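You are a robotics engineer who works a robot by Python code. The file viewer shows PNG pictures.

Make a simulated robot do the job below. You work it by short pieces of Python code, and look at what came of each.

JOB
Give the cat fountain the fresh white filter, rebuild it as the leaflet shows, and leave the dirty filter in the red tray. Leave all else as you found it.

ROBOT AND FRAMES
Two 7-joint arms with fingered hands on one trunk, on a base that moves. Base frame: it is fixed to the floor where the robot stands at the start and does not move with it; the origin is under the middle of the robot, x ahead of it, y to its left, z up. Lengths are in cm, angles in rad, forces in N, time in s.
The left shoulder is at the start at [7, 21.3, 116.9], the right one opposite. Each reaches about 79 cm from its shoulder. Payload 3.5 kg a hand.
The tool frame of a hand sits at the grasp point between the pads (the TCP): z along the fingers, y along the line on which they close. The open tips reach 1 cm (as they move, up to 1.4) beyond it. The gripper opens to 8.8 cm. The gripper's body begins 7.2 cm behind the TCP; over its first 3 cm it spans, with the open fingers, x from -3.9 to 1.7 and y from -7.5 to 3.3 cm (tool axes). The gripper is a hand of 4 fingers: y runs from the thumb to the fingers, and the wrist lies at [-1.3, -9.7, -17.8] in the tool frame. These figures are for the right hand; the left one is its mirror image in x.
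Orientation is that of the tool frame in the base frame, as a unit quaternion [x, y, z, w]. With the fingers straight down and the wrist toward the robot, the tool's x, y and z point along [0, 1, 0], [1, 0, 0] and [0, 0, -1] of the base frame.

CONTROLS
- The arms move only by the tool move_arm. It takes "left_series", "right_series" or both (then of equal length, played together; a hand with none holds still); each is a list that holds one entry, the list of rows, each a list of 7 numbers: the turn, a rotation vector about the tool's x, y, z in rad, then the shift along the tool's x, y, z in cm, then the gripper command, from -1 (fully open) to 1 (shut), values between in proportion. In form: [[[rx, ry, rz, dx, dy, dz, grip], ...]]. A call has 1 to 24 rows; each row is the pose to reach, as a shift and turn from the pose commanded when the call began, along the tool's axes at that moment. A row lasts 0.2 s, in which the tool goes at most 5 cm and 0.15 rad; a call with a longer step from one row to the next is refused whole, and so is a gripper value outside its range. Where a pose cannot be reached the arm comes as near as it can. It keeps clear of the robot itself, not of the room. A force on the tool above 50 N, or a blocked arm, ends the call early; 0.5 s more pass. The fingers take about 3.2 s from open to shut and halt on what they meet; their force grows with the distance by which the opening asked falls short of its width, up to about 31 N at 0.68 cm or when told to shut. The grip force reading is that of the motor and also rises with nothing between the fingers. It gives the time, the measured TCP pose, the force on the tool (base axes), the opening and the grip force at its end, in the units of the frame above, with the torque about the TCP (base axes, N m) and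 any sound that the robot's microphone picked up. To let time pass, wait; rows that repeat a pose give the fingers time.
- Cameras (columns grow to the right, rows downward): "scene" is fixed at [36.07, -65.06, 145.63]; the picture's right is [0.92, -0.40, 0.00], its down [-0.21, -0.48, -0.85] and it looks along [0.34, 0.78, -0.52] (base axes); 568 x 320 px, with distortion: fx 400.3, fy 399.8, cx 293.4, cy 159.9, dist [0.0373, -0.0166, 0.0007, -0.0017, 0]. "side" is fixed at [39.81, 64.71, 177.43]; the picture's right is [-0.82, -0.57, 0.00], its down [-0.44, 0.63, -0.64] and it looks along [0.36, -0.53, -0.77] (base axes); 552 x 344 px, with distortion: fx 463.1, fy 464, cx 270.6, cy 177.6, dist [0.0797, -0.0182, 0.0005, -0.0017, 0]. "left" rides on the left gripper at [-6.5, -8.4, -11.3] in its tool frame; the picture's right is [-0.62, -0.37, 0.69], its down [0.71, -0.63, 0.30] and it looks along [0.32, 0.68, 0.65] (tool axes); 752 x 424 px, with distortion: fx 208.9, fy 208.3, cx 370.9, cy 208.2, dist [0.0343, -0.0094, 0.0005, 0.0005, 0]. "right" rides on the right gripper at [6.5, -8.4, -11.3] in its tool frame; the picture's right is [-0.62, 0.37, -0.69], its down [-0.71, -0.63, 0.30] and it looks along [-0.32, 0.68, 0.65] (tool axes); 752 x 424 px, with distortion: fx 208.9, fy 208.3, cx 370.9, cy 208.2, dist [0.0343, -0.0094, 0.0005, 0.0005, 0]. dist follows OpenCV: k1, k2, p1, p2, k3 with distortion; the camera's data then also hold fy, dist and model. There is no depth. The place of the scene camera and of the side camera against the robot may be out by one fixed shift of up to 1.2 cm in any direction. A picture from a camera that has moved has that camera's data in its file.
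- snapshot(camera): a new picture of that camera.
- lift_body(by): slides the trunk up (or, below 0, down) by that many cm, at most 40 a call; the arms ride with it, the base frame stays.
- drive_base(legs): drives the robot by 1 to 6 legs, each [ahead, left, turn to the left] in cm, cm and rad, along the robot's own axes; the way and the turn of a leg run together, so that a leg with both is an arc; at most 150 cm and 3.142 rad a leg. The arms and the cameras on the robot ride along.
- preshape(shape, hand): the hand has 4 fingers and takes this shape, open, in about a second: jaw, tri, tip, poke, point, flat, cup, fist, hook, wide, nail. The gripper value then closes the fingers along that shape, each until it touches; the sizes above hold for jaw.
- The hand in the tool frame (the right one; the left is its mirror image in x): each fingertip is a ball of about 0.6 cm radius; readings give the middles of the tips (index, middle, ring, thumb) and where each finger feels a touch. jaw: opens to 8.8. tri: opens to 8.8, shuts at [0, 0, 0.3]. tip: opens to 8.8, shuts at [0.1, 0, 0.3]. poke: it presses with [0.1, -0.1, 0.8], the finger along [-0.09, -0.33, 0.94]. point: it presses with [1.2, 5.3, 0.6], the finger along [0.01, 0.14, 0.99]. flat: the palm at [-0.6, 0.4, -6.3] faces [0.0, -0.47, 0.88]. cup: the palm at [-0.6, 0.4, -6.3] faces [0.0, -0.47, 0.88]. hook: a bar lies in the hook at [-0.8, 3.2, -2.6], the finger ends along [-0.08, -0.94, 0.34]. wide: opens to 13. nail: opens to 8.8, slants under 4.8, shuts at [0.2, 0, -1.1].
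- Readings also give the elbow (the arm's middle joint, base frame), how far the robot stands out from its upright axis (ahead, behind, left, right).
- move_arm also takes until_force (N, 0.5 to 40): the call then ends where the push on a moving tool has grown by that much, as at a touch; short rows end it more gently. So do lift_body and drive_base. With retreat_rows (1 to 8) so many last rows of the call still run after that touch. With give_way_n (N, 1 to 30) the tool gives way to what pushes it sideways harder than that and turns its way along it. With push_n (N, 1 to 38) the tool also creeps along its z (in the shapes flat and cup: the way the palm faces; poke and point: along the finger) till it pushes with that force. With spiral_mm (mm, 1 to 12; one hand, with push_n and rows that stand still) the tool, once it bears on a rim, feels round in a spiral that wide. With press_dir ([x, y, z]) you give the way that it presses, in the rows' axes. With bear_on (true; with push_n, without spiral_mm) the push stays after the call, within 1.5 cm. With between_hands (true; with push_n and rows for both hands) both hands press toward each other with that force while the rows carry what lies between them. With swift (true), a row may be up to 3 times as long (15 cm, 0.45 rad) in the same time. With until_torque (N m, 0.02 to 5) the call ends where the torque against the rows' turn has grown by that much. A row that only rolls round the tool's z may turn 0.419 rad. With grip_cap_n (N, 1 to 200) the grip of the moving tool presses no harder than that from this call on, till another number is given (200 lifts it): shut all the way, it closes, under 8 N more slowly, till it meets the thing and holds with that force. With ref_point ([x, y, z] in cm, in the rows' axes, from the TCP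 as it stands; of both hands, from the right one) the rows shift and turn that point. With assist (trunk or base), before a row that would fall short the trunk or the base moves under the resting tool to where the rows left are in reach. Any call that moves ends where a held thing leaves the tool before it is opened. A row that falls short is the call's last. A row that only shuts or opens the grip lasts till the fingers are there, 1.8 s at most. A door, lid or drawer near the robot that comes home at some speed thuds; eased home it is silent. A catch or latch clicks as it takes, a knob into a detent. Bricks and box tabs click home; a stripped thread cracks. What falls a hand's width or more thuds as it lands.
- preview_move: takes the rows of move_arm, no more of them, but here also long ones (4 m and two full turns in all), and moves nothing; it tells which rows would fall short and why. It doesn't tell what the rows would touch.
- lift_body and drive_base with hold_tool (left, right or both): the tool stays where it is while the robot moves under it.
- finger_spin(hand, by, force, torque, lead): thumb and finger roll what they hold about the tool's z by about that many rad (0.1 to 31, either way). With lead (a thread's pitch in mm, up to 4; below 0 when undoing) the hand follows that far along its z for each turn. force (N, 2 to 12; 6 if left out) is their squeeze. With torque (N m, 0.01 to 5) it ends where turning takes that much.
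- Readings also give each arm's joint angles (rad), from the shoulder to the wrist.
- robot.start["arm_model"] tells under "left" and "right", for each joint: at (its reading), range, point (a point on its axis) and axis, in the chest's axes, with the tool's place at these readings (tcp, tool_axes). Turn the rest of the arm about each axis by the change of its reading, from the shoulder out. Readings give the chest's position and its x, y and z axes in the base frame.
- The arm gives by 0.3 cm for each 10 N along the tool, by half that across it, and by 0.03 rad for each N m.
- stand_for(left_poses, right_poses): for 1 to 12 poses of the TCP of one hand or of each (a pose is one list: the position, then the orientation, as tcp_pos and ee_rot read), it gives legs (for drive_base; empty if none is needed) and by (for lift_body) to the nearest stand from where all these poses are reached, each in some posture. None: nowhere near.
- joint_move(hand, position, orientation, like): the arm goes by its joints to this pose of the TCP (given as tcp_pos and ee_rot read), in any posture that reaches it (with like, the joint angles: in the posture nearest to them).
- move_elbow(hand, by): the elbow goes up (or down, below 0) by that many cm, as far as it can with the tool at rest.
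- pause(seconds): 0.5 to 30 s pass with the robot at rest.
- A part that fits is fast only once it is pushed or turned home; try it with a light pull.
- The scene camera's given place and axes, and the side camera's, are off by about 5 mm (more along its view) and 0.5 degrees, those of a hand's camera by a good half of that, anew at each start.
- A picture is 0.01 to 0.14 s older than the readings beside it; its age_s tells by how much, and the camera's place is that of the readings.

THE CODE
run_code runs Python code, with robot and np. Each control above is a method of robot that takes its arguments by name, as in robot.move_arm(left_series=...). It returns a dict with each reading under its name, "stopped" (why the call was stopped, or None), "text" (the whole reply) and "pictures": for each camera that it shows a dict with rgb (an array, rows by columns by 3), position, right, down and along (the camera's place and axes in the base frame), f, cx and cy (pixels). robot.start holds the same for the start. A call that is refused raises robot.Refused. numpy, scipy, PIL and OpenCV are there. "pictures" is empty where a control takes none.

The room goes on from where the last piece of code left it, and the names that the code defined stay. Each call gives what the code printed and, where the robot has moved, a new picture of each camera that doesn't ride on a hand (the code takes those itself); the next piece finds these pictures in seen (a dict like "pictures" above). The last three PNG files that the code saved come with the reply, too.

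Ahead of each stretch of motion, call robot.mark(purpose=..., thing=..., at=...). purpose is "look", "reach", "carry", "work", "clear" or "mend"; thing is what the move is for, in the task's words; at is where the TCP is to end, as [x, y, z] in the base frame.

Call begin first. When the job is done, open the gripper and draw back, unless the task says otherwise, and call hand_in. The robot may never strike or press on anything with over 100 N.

Request:
begin()

```text
The code runs in /workdir/runs/start0.
clock: 0.0
left_tcp_pos: [46.3, 13.1, 109.34]
left_ee_rot: [0.707, 0.707, 0.0, 0.0]
left_force: [-0.3, 0.0, 1.3]
left_ft_torque: [0.0, 0.04, 0.02]
left_gripper_width: 8.77
left_grasp_force: 0.1
left_shape: jaw
left_fingertips: [[-0.52, 4.88, 0.2], [0.89, 5.03, 0.29], [2.34, 5.05, 0.08], [-0.03, -5.0, 0.15]]
left_joint angles: [2.677, 0.461, 0.867, 2.171, 0.951, -0.086, 0.017]
left_elbow: [21.15, 32.64, 140.54]
right_tcp_pos: [47.03, -26.68, 98.43]
right_ee_rot: [0.707, 0.707, 0.0, -0.001]
right_force: [0.3, -1.1, 0.2]
right_ft_torque: [0.01, 0.02, -0.04]
right_gripper_width: 8.77
right_grasp_force: 0.0
right_shape: jaw
right_fingertips: [[0.55, 4.92, 0.19], [-0.86, 5.03, 0.25], [-2.34, 5.07, -0.02], [0.02, -4.96, 0.13]]
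right_joint angles: [2.604, -0.11, -0.421, 2.238, -0.442, 0.222, -0.169]
right_elbow: [24.46, -19.36, 140.89]
trunk travel left (down, up): [-73.2, 10.8]
robot x, y, heading: [-0.09, 0.14, -0.0]
stands out: [53.4, 26.5, 39.7, 32.7]
chest position: [0.32, -0.04, 116.92]
chest axes: [[1.0, 0.0, -0.0027], [0.0, 1.0, 0.0], [0.0027, 0.0, 1.0]]
at 0 s; pictures: scene, side
```

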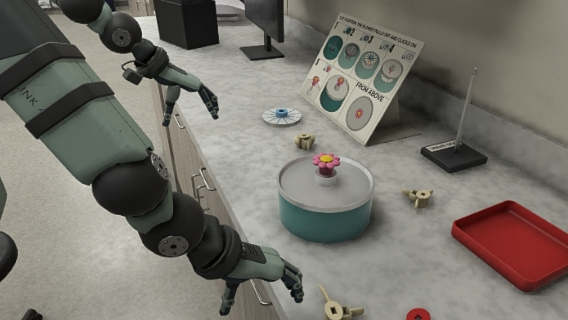

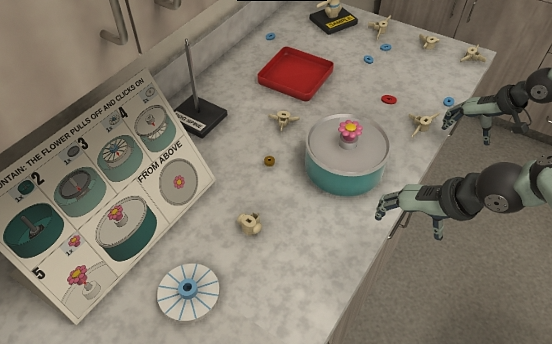

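```python
import cv2, json
from PIL import Image
print(robot.start.keys())
P={}
for c in ['scene','side','left','right']:
    r=robot.snapshot(camera=c)
    P[c]=r['pictures'][c]
    print(c,{k:v for k,v in P[c].items() if k!='rgb'})
def save(img,name,s=1,box=None):
    im=Image.fromarray(np.asarray(img).astype(np.uint8))
    if box: im=im.crop(box)
    im=im.resize((int(im.width*s),int(im.height*s)),Image.LANCZOS)
    im.save(name)
save(P['side']['rgb'],'a.png',5,(0,60,230,330))
save(P['scene']['rgb'],'b.png',6,(280,0,450,160))
save(P['left']['rgb'],'c.png',2)
print(robot.start['arm_model'])
```

```text
dict_keys(['stopped', 'text', 'clock', 'left_tcp_pos', 'left_ee_rot', 'left_force', 'left_ft_torque', 'left_gripper_width', 'left_grasp_force', 'left_shape', 'left_fingertips', 'left_joint angles', 'left_elbow', 'right_tcp_pos', 'right_ee_rot', 'right_force', 'right_ft_torque', 'right_gripper_width', 'right_grasp_force', 'right_shape', 'right_fingertips', 'right_joint angles', 'right_elbow', 'trunk travel left (down, up)', 'robot x, y, heading', 'stands out', 'chest position', 'chest axes', 'pictures', 'arm_model'])
scene {'position': array([ 36.07, -65.06, 145.63]), 'right': array([ 0.9186, -0.3952,  0.    ]), 'down': array([-0.2054, -0.4774, -0.8543]), 'along': array([ 0.3377,  0.7848, -0.5197]), 'f': 400.3, 'cx': 293.4, 'cy': 159.9, 'fy': 399.8, 'dist': array([ 0.0373, -0.0166,  0.0007, -0.0017,  0.    ]), 'model': 'radial', 'age_s': 0.028}
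side {'position': array([ 39.81,  64.71, 177.43]), 'right': array([-0.8238, -0.5669,  0.    ]), 'down': array([-0.4355,  0.6328, -0.6403]), 'along': array([ 0.363 , -0.5275, -0.7681]), 'f': 463.1, 'cx': 270.6, 'cy': 177.6, 'fy': 464.0, 'dist': array([ 0.0797, -0.0182,  0.0005, -0.0017,  0.    ]), 'model': 'radial', 'age_s': 0.041}
left {'position': array([ 37.94,   6.67, 120.99]), 'right': array([-0.3694, -0.6195, -0.6926]), 'down': array([-0.6297,  0.715 , -0.3037]), 'along': array([ 0.6834,  0.3239, -0.6542]), 'f': 208.9, 'cx': 370.9, 'cy': 208.2, 'fy': 208.3, 'dist': array([ 0.0343, -0.0094,  0.0005,  0.0005,  0.    ]), 'model': 'radial', 'age_s': 0.024}
right {'position': array([ 38.74, -20.23, 109.74]), 'right': array([ 0.3697, -0.6211,  0.6911]), 'down': array([-0.6305, -0.714 , -0.3044]), 'along': array([ 0.6825, -0.3231, -0.6556]), 'f': 208.9, 'cx': 370.9, 'cy': 208.2, 'fy': 208.3, 'dist': array([ 0.0343, -0.0094,  0.0005,  0.0005,  0.    ]), 'model': 'radial', 'age_s': 0.022}
{'left': {'at': [2.67681, 0.46129, 0.86795, 2.17032, 0.9519, -0.085, 0.01815], 'range': [[-1.15192, 2.96706], [-0.40143, 2.56563], [-2.56563, 2.56563], [0.03491, 2.51327], [-1.46608, 1.46608], [-2.00713, 2.00713], [-3.00197, 3.00197]], 'point': [[6.68, 14.54, 0.03], [6.68, 21.28, 0.04], [10.21, 25.22, 7.13], [20.57, 32.44, 23.74], [31.08, 14.32, 15.94], [35.93, 14.31, 10.58], [39.26, 14.31, 6.2]], 'axis': [[0.0, -1.0, 0.0], [-0.8952, 0.0, 0.4457], [-0.3992, -0.4451, -0.8016], [0.5548, 0.5788, -0.5976], [0.7415, -0.0181, 0.6708], [-0.0144, -0.9998, -0.0111], [-0.6054, -0.0001, 0.7959]], 'slides': [False, False, False, False, False, False, False], 'tcp': [45.7, 13.05, -7.16], 'tool_axes': [[0.0, 1.0, 0.0001], [1.0, 0.0, 0.0045], [0.0045, 0.0001, -1.0]]}, 'right': {'at': [2.60333, -0.11065, -0.4215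, 2.23786, -0.44157, 0.22131, -0.16965], 'range': [[-1.15192, 2.96706], [-0.40143, 2.56563], [-2.56563, 2.56563], [0.03491, 2.51327], [-1.46608, 1.46608], [-2.00713, 2.00713], [-3.00197, 3.00197]], 'point': [[6.68, -14.54, 0.03], [6.68, -21.29, 0.03], [11.17, -20.32, 7.6], [23.98, -19.21, 24.02], [33.69, -28.28, 6.05], [36.72, -28.01, -0.51], [40.05, -28.01, -4.89]], 'axis': [[0.0, -1.0, 0.0], [0.86, 0.0, -0.5103], [0.5072, 0.1104, 0.8547], [0.3004, 0.9069, -0.2954], [-0.8982, 0.1648, -0.4075], [-0.1345, -0.9856, -0.1023], [0.6054, 0.0, -0.7959]], 'slides': [False, False, False, False, False, False, False], 'tcp': [46.48, -26.75, -18.25], 'tool_axes': [[0.0001, 1.0, 0.0], [1.0, -0.0001, 0.0045], [0.0045, 0.0, -1.0]]}}
at 0 s; pictures: a.png, b.png, c.png
```

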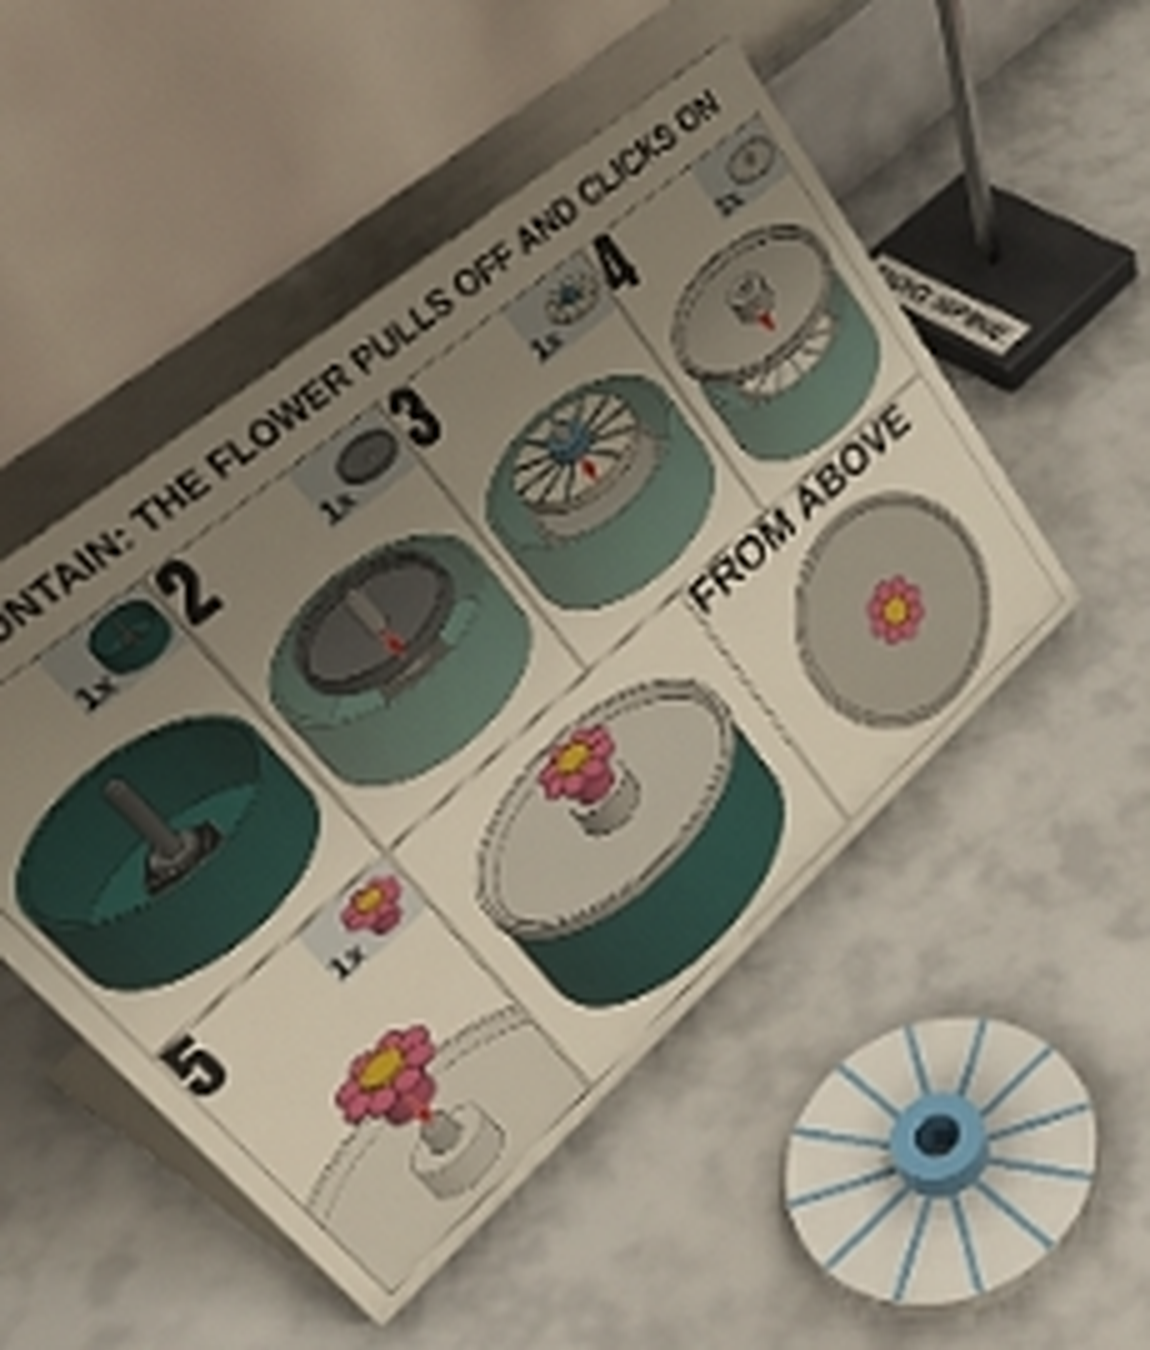

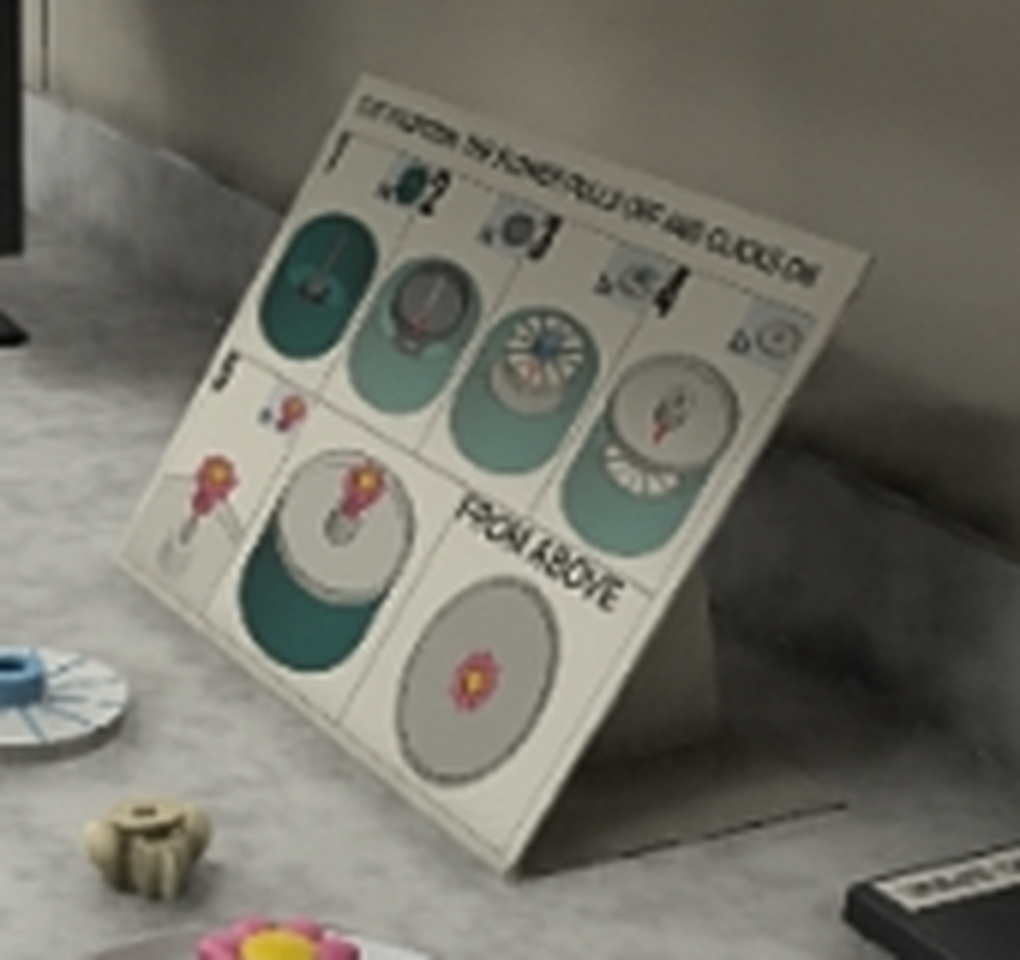

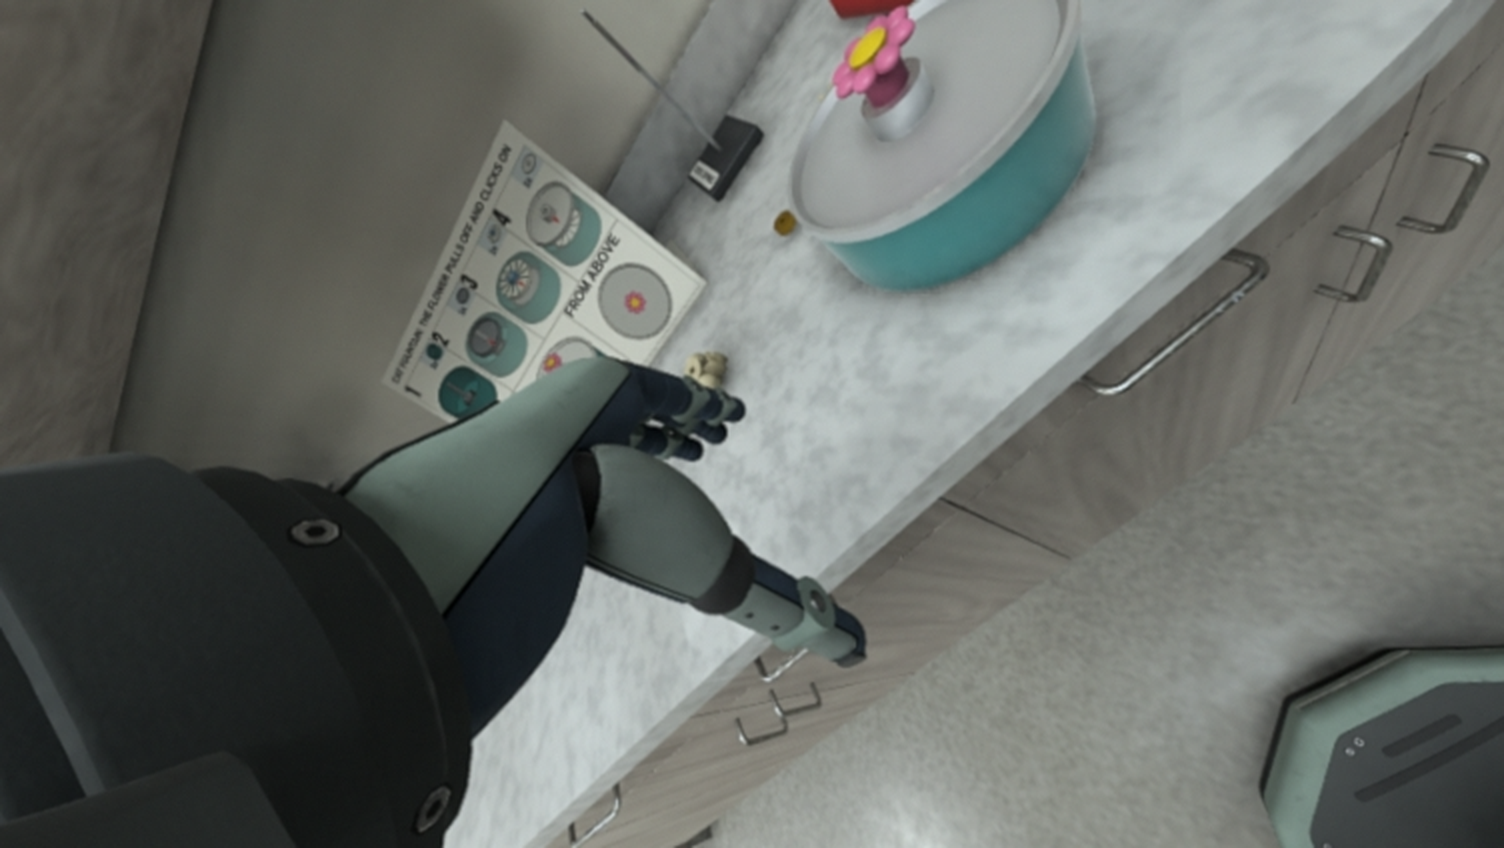

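```python
save(P['right']['rgb'],'a.png',2)
save(P['scene']['rgb'],'b.png',8,(260,130,400,260))
save(P['side']['rgb'],'c.png',8,(280,90,420,220))
```

```text
at 0 s; pictures: a.png, b.png, c.png
```

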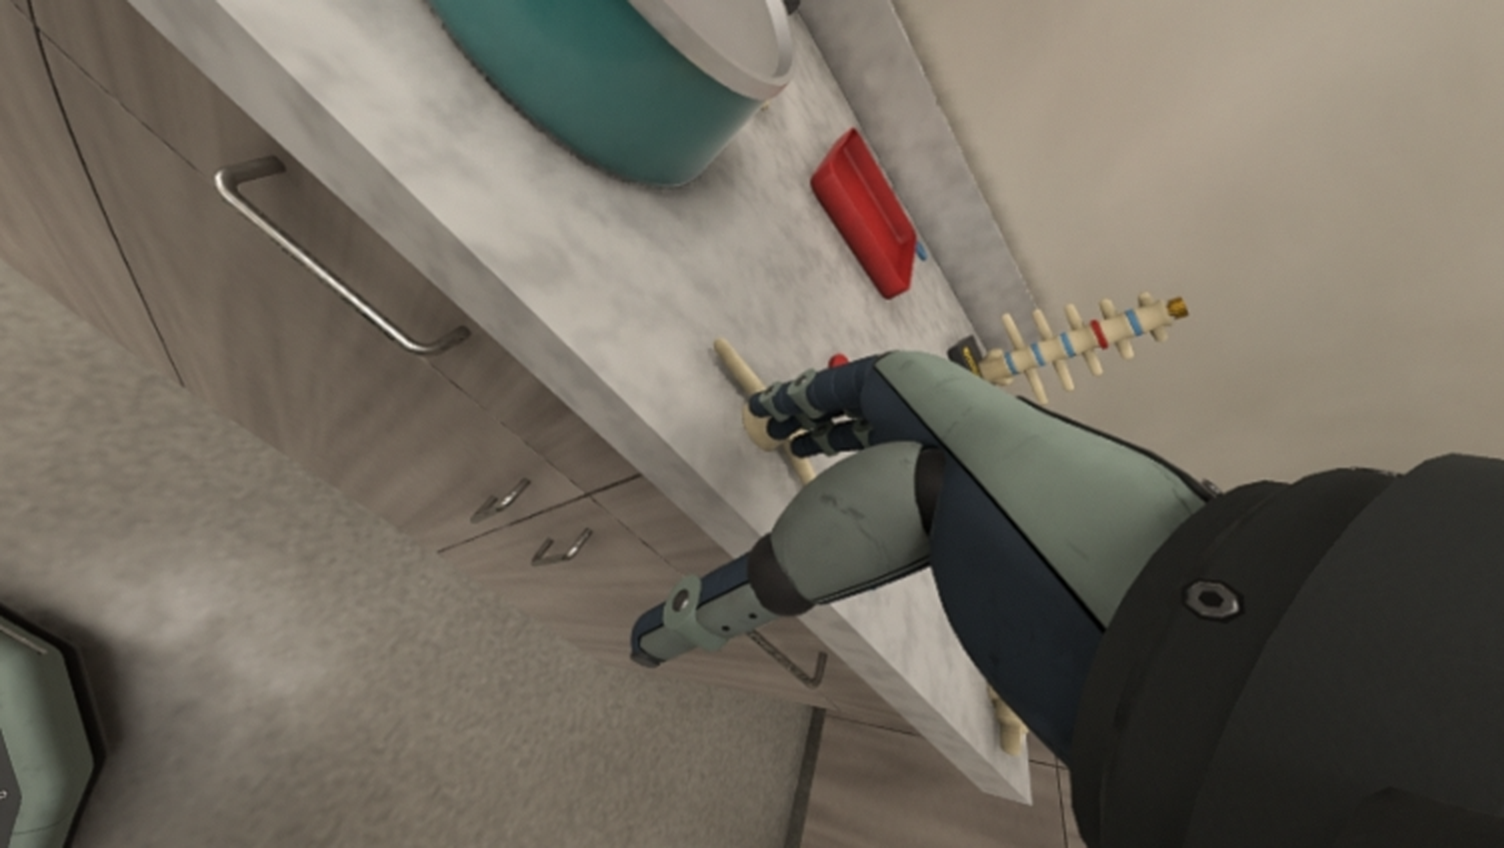

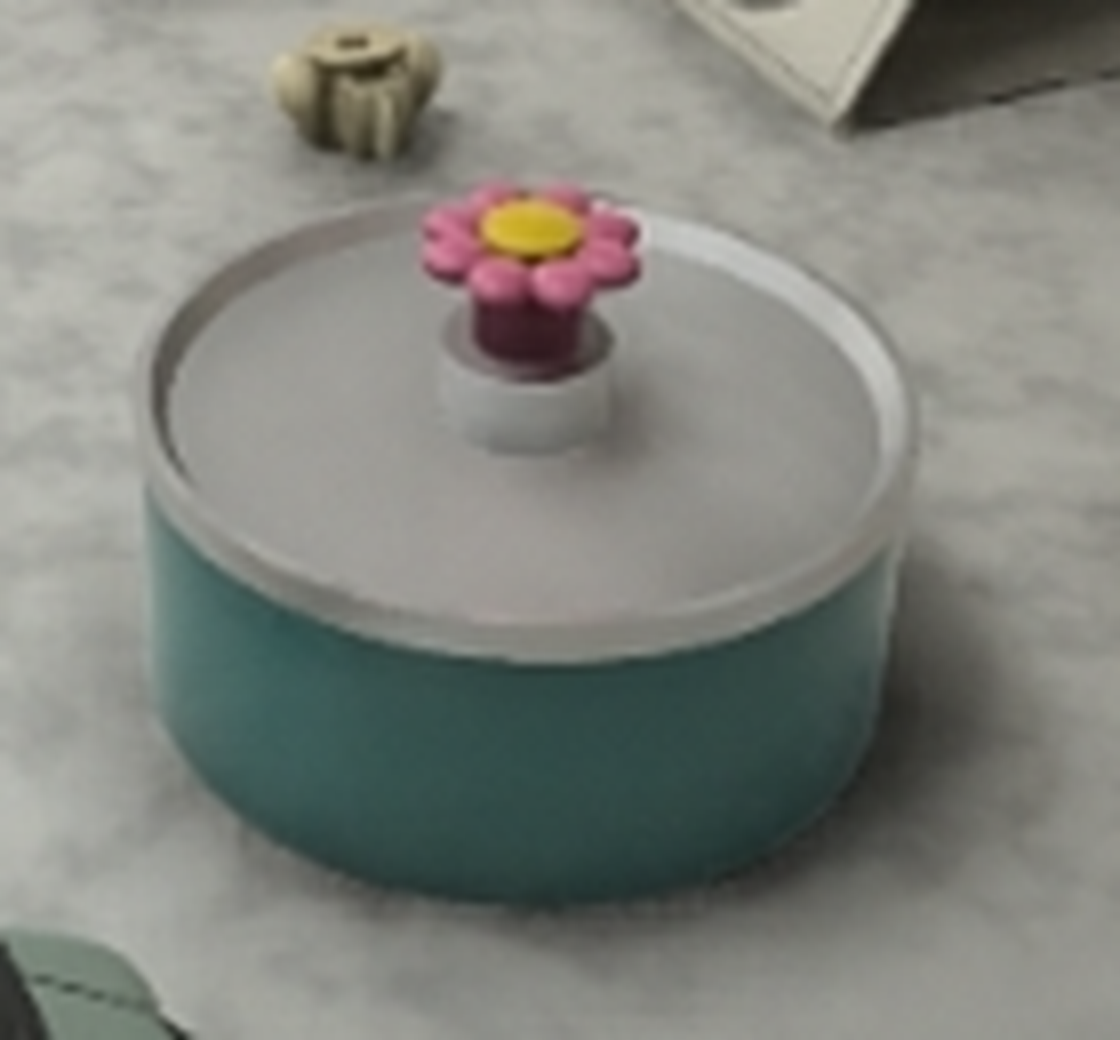

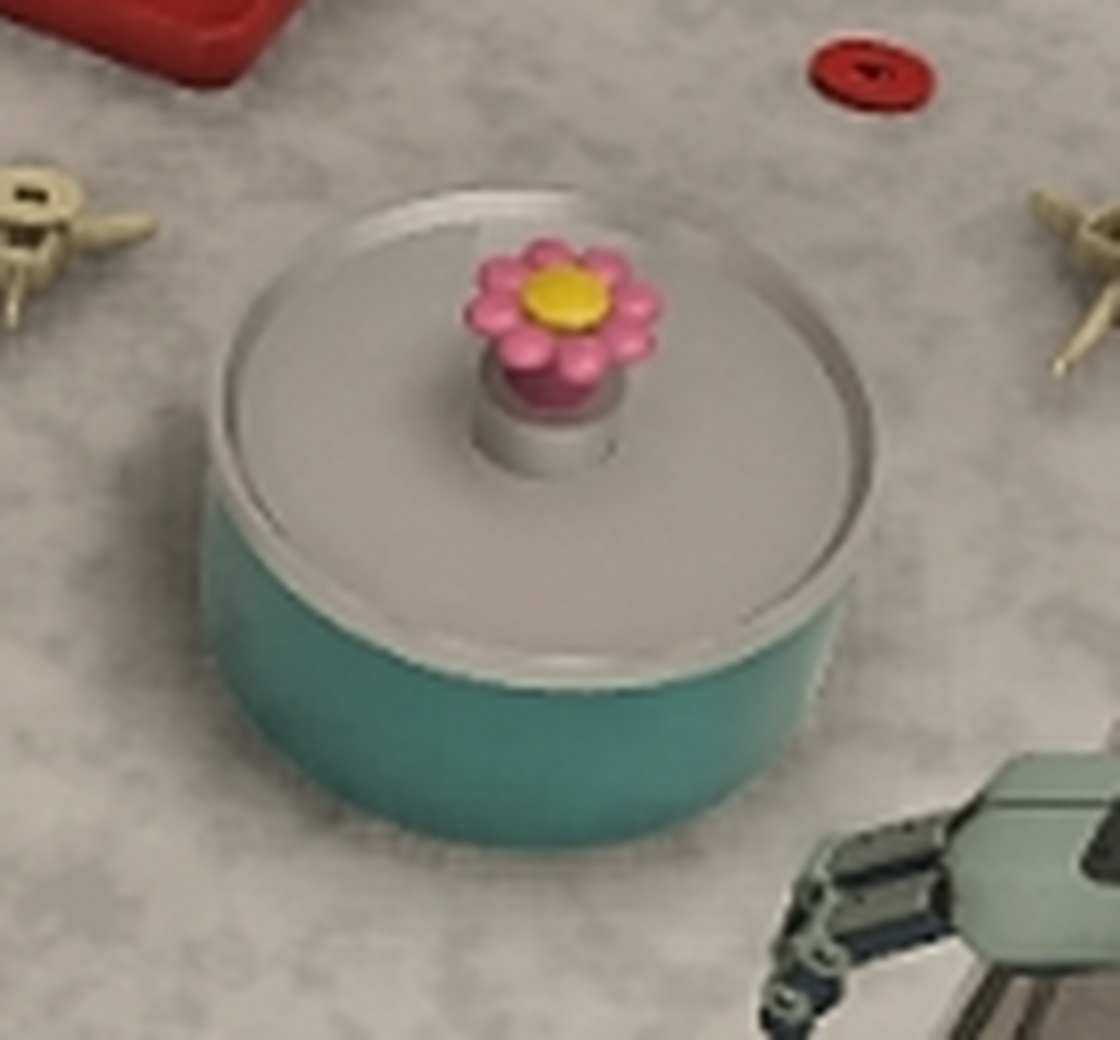

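```python
from scipy.spatial.transform import Rotation as Rot
from scipy.optimize import least_squares
def Kof(c): return np.array([[c['f'],0,c['cx']],[0,c['fy'],c['cy']],[0,0,1.]])
def Rof(c):
    R=np.array([c['right'],c['down'],c['along']],float)
    U,_,V=np.linalg.svd(R); return U@V
def ray(c,uv):
    p=cv2.undistortPoints(np.array([[uv]],float),Kof(c),np.array(c['dist'],float))[0,0]
    d=Rof(c).T@np.array([p[0],p[1],1]); return np.array(c['position'],float),d/np.linalg.norm(d)
def proj(c,X):
    X=np.atleast_2d(np.array(X,float))
    Y=(X-np.array(c['position']))@Rof(c).T
    uv,_=cv2.projectPoints(Y,np.zeros(3),np.zeros(3),Kof(c),np.array(c['dist'],float))
    return uv[:,0,:]
def tri(obs):
    A=np.zeros((3,3));b=np.zeros(3)
    for c,uv in obs:
        o,d=ray(c,uv);M=np.eye(3)-np.outer(d,d);A+=M;b+=M@o
    X=np.linalg.solve(A,b)
    return X.round(2),[ (proj(c,X)[0]-np.array(uv)).round(1).tolist() for c,uv in obs]
def onz(c,uv,z):
    o,d=ray(c,uv);return (o+d*(z-o[2])/d[2]).round(2)
def px(x,y,s,box=(0,0)): return (box[0]+x/s-0.5,box[1]+y/s-0.5)
S,D,L,Rr=P['scene'],P['side'],P['left'],P['right']
fs=px(531,228,8,(260,130)); fd=px(566,296,8,(280,90)); fl=px(868,47,2)
print('flower',tri([(S,fs),(D,fd)]),tri([(S,fs),(D,fd),(L,fl)]))
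print('leaflet corner',tri([(S,px(512,877,6,(280,0))),(D,px(1078,600,5,(0,60))),(L,px(707,284,2))]))
print('leaflet corner',tri([(S,px(115,553,6,(280,0))),(D,px(383,1323,5,(0,60)))]))
print('leaflet top',tri([(S,px(872,255,6,(280,0))),(D,px(730,36,5,(0,60))),(L,px(504,121,2))]))
save(P['scene']['rgb'],'a.png',14,(250,95,330,160))
save(P['side']['rgb'],'b.png',12,(145,250,235,335))
save(P['left']['rgb'],'c.png',6,(380,0,570,160))
```

```text
flower (array([ 67.74,  -6.78, 105.73]), [[-1.0, 0.6], [-0.7, -0.8]]) (array([ 67.82,  -6.43, 105.51]), [[-1.6, 0.7], [-1.8, 0.7], [0.9, -4.8]])
leaflet corner (array([90.85, 14.62, 92.4 ]), [[-2.1, 0.2], [-2.0, 0.3], [0.9, -2.2]])
leaflet corner (array([89.83, 55.96, 92.9 ]), [[-0.9, 0.6], [-1.2, -1.6]])
leaflet top (array([105.63,  14.83, 118.49]), [[-1.9, 0.8], [-2.2, 0.5], [-0.0, -3.2]])
at 0 s; pictures: a.png, b.png, c.png
```

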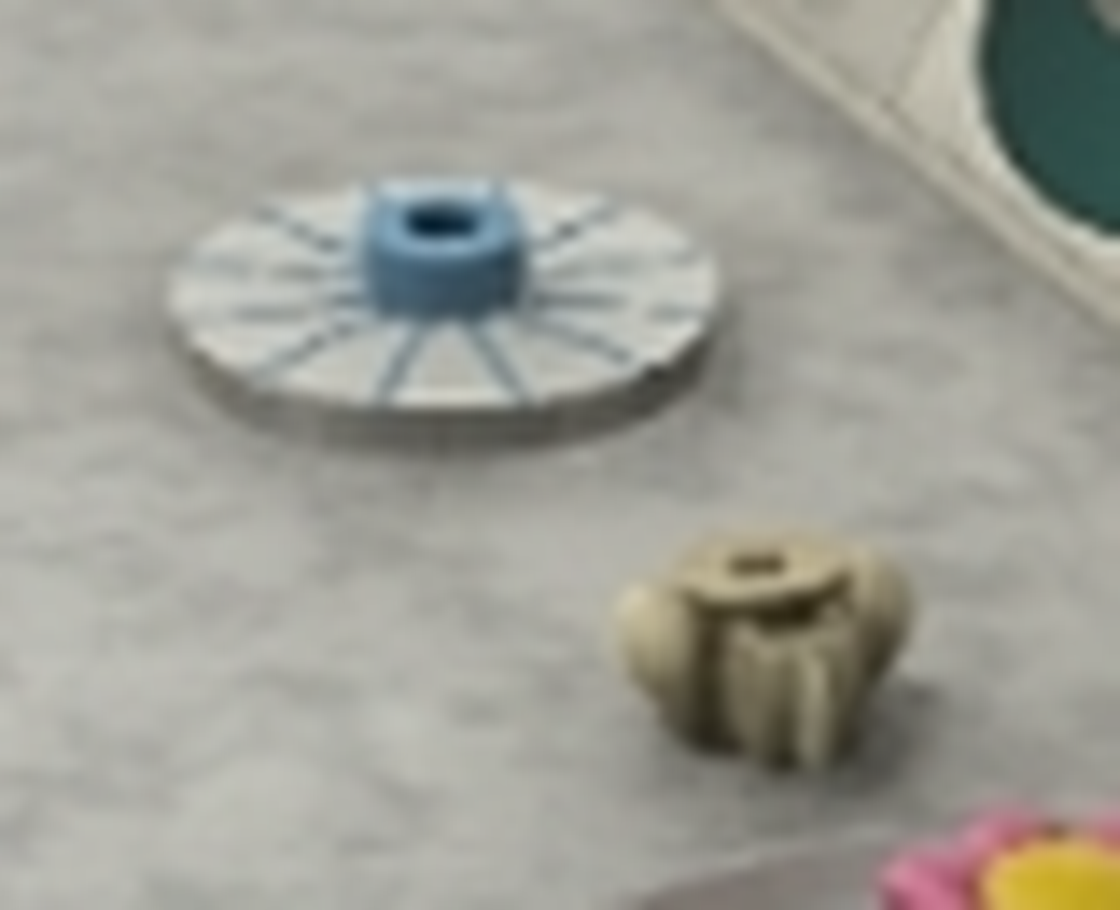

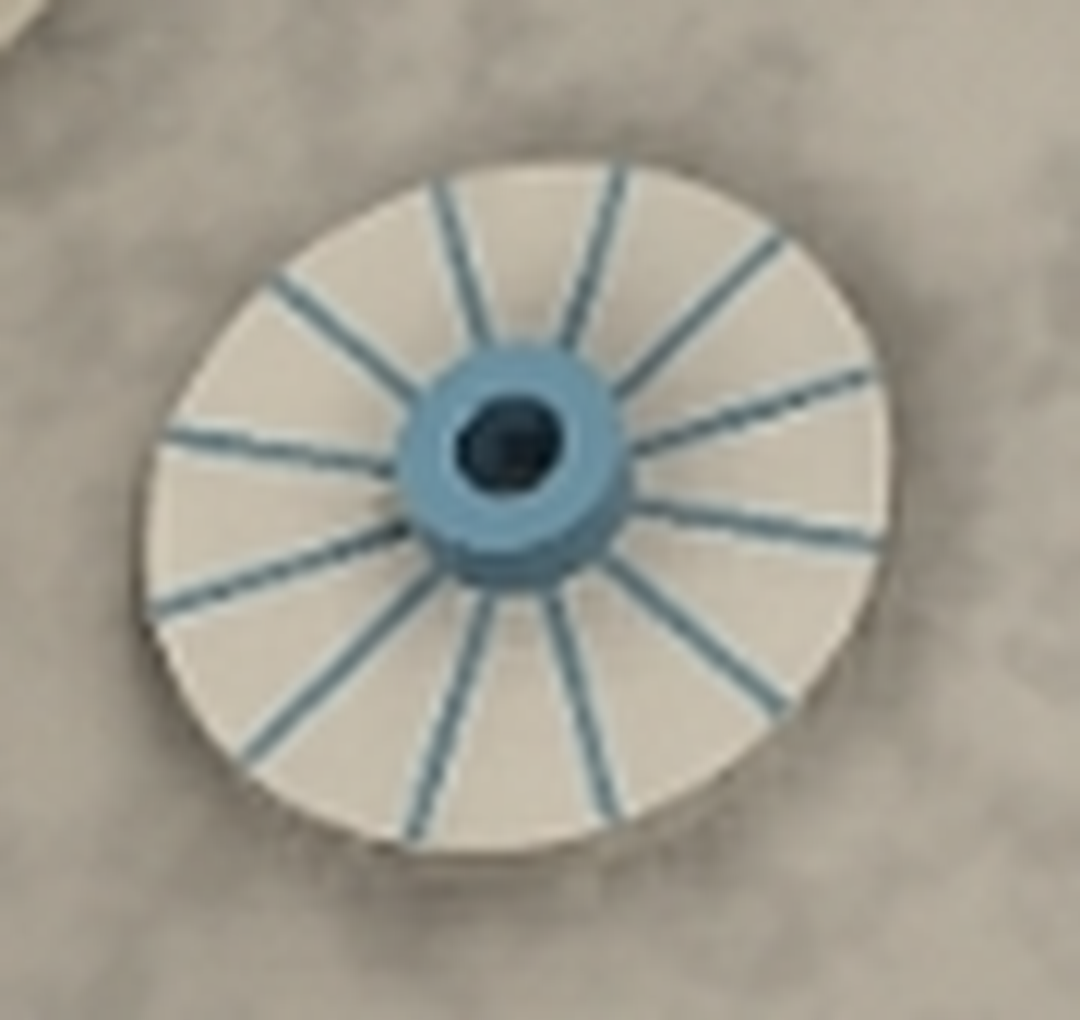

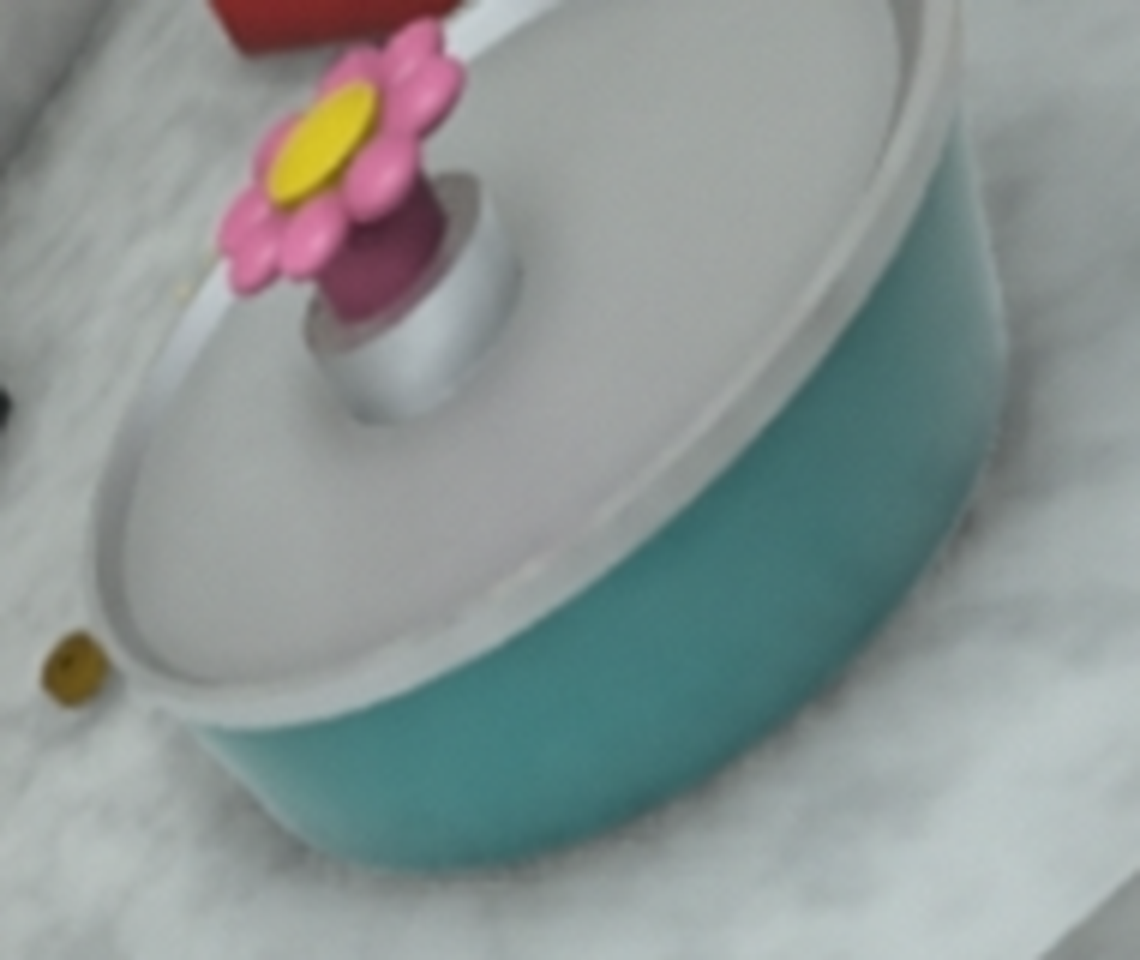

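```python
from PIL import ImageDraw
st=robot.start
def pose(r,h): return np.array(r[h+'_tcp_pos'],float),Rot.from_quat(r[h+'_ee_rot']).as_matrix()
def tips(r,h):
    p,R=pose(r,h); return p+np.array(r[h+'_fingertips'])@R.T
def snap(c,n=4):
    ims=[];
    for i in range(n):
        q=robot.snapshot(camera=c)['pictures'][c]; ims.append(q['rgb'].astype(float))
    q=dict(q); q['rgb']=np.mean(ims,0).round().astype(np.uint8); return q
def view(c,name,s,box,pts=None,curves=None,gain=1.0):
    a=np.clip(255*(c['rgb']/255.)**(1/gain),0,255).astype(np.uint8)
    im=Image.fromarray(a).crop(box); im=im.resize((int(im.width*s),int(im.height*s)),Image.BICUBIC)
    d=ImageDraw.Draw(im)
    f=lambda uv:((uv[0]+.5-box[0])*s,(uv[1]+.5-box[1])*s)
    if pts is not None:
        for uv in proj(c,pts):
            x,y=f(uv); d.line([x-5,y,x+5,y],fill='red'); d.line([x,y-5,x,y+5],fill='red')
    for cu in curves or []:
        for uv in proj(c,cu):
            x,y=f(uv); d.ellipse([x-1,y-1,x+1,y+1],fill='red')
    if name: im.save(name)
    return im
def mosaic(ims,name):
    W=sum(i.width for i in ims);H=max(i.height for i in ims);m=Image.new('RGB',(W,H));x=0
    for i in ims: m.paste(i,(x,0));x+=i.width
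    m.save(name)
S,D,L,Rr=[snap(c) for c in ['scene','side','left','right']]
T=np.vstack([tips(st,'left'),tips(st,'right')])
mosaic([view(S,None,9,(150,70,230,140),T,gain=1.5),view(S,None,9,(210,250,320,320),T,gain=1.5)],'a.png')
mosaic([view(D,None,9,(365,180,455,250),T,gain=1.5),view(D,None,9,(430,90,510,160),T,gain=1.5)],'b.png')
mosaic([view(L,None,5,(300,170,450,350),T[:4],gain=1.5),view(Rr,None,5,(300,170,450,350),T[4:],gain=1.5)],'c.png')
print(robot.snapshot(camera='side')['text'])
```

```text
taken
at 0 s; pictures: a.png, b.png, c.png
```

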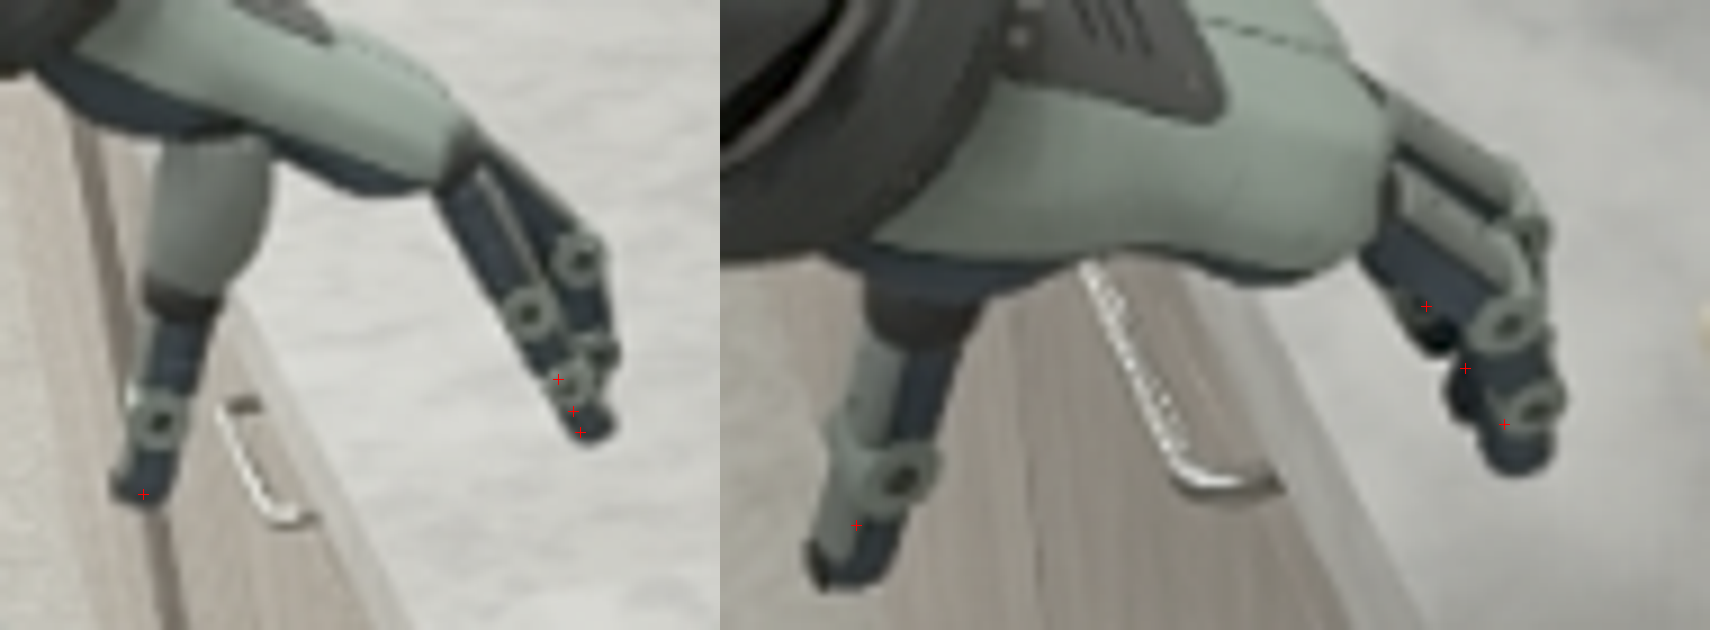

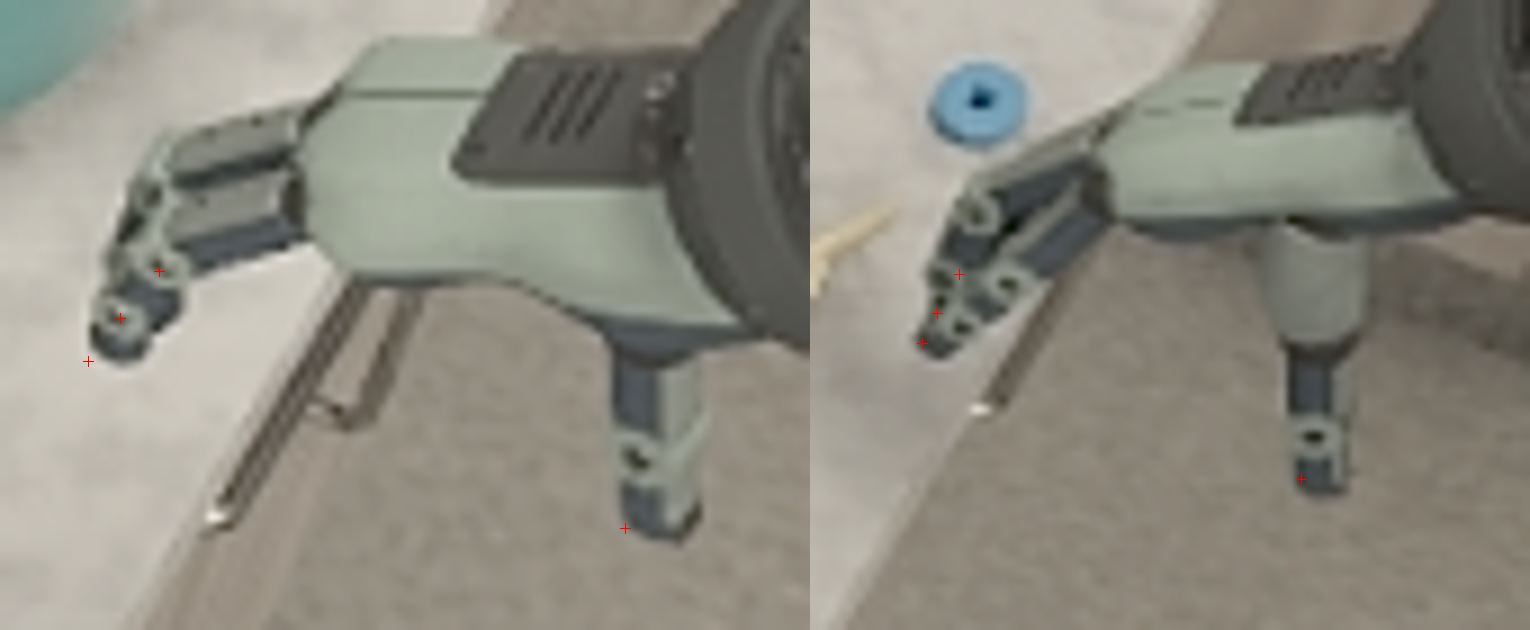

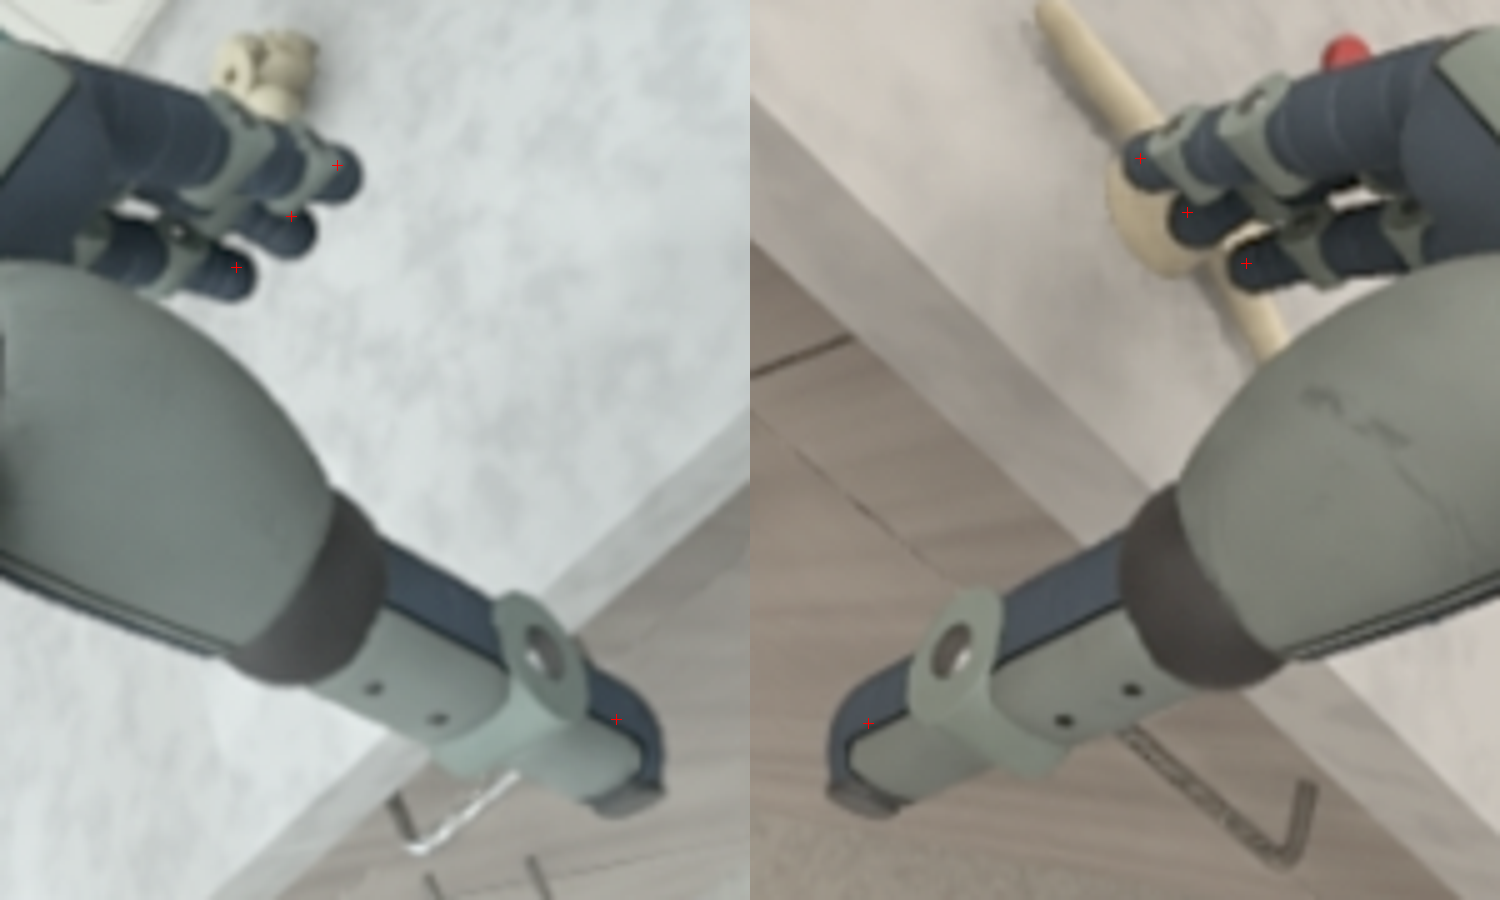

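```python
view(S,'a.png',6,(300,50,568,320),gain=1.3)
view(D,'b.png',5,(160,0,510,260),gain=1.3)
mosaic([view(L,None,6,(280,0,420,130),gain=1.3),view(Rr,None,6,(340,40,500,200),gain=1.3)],'c.png')
```

```text
at 0 s; pictures: a.png, b.png, c.png
```

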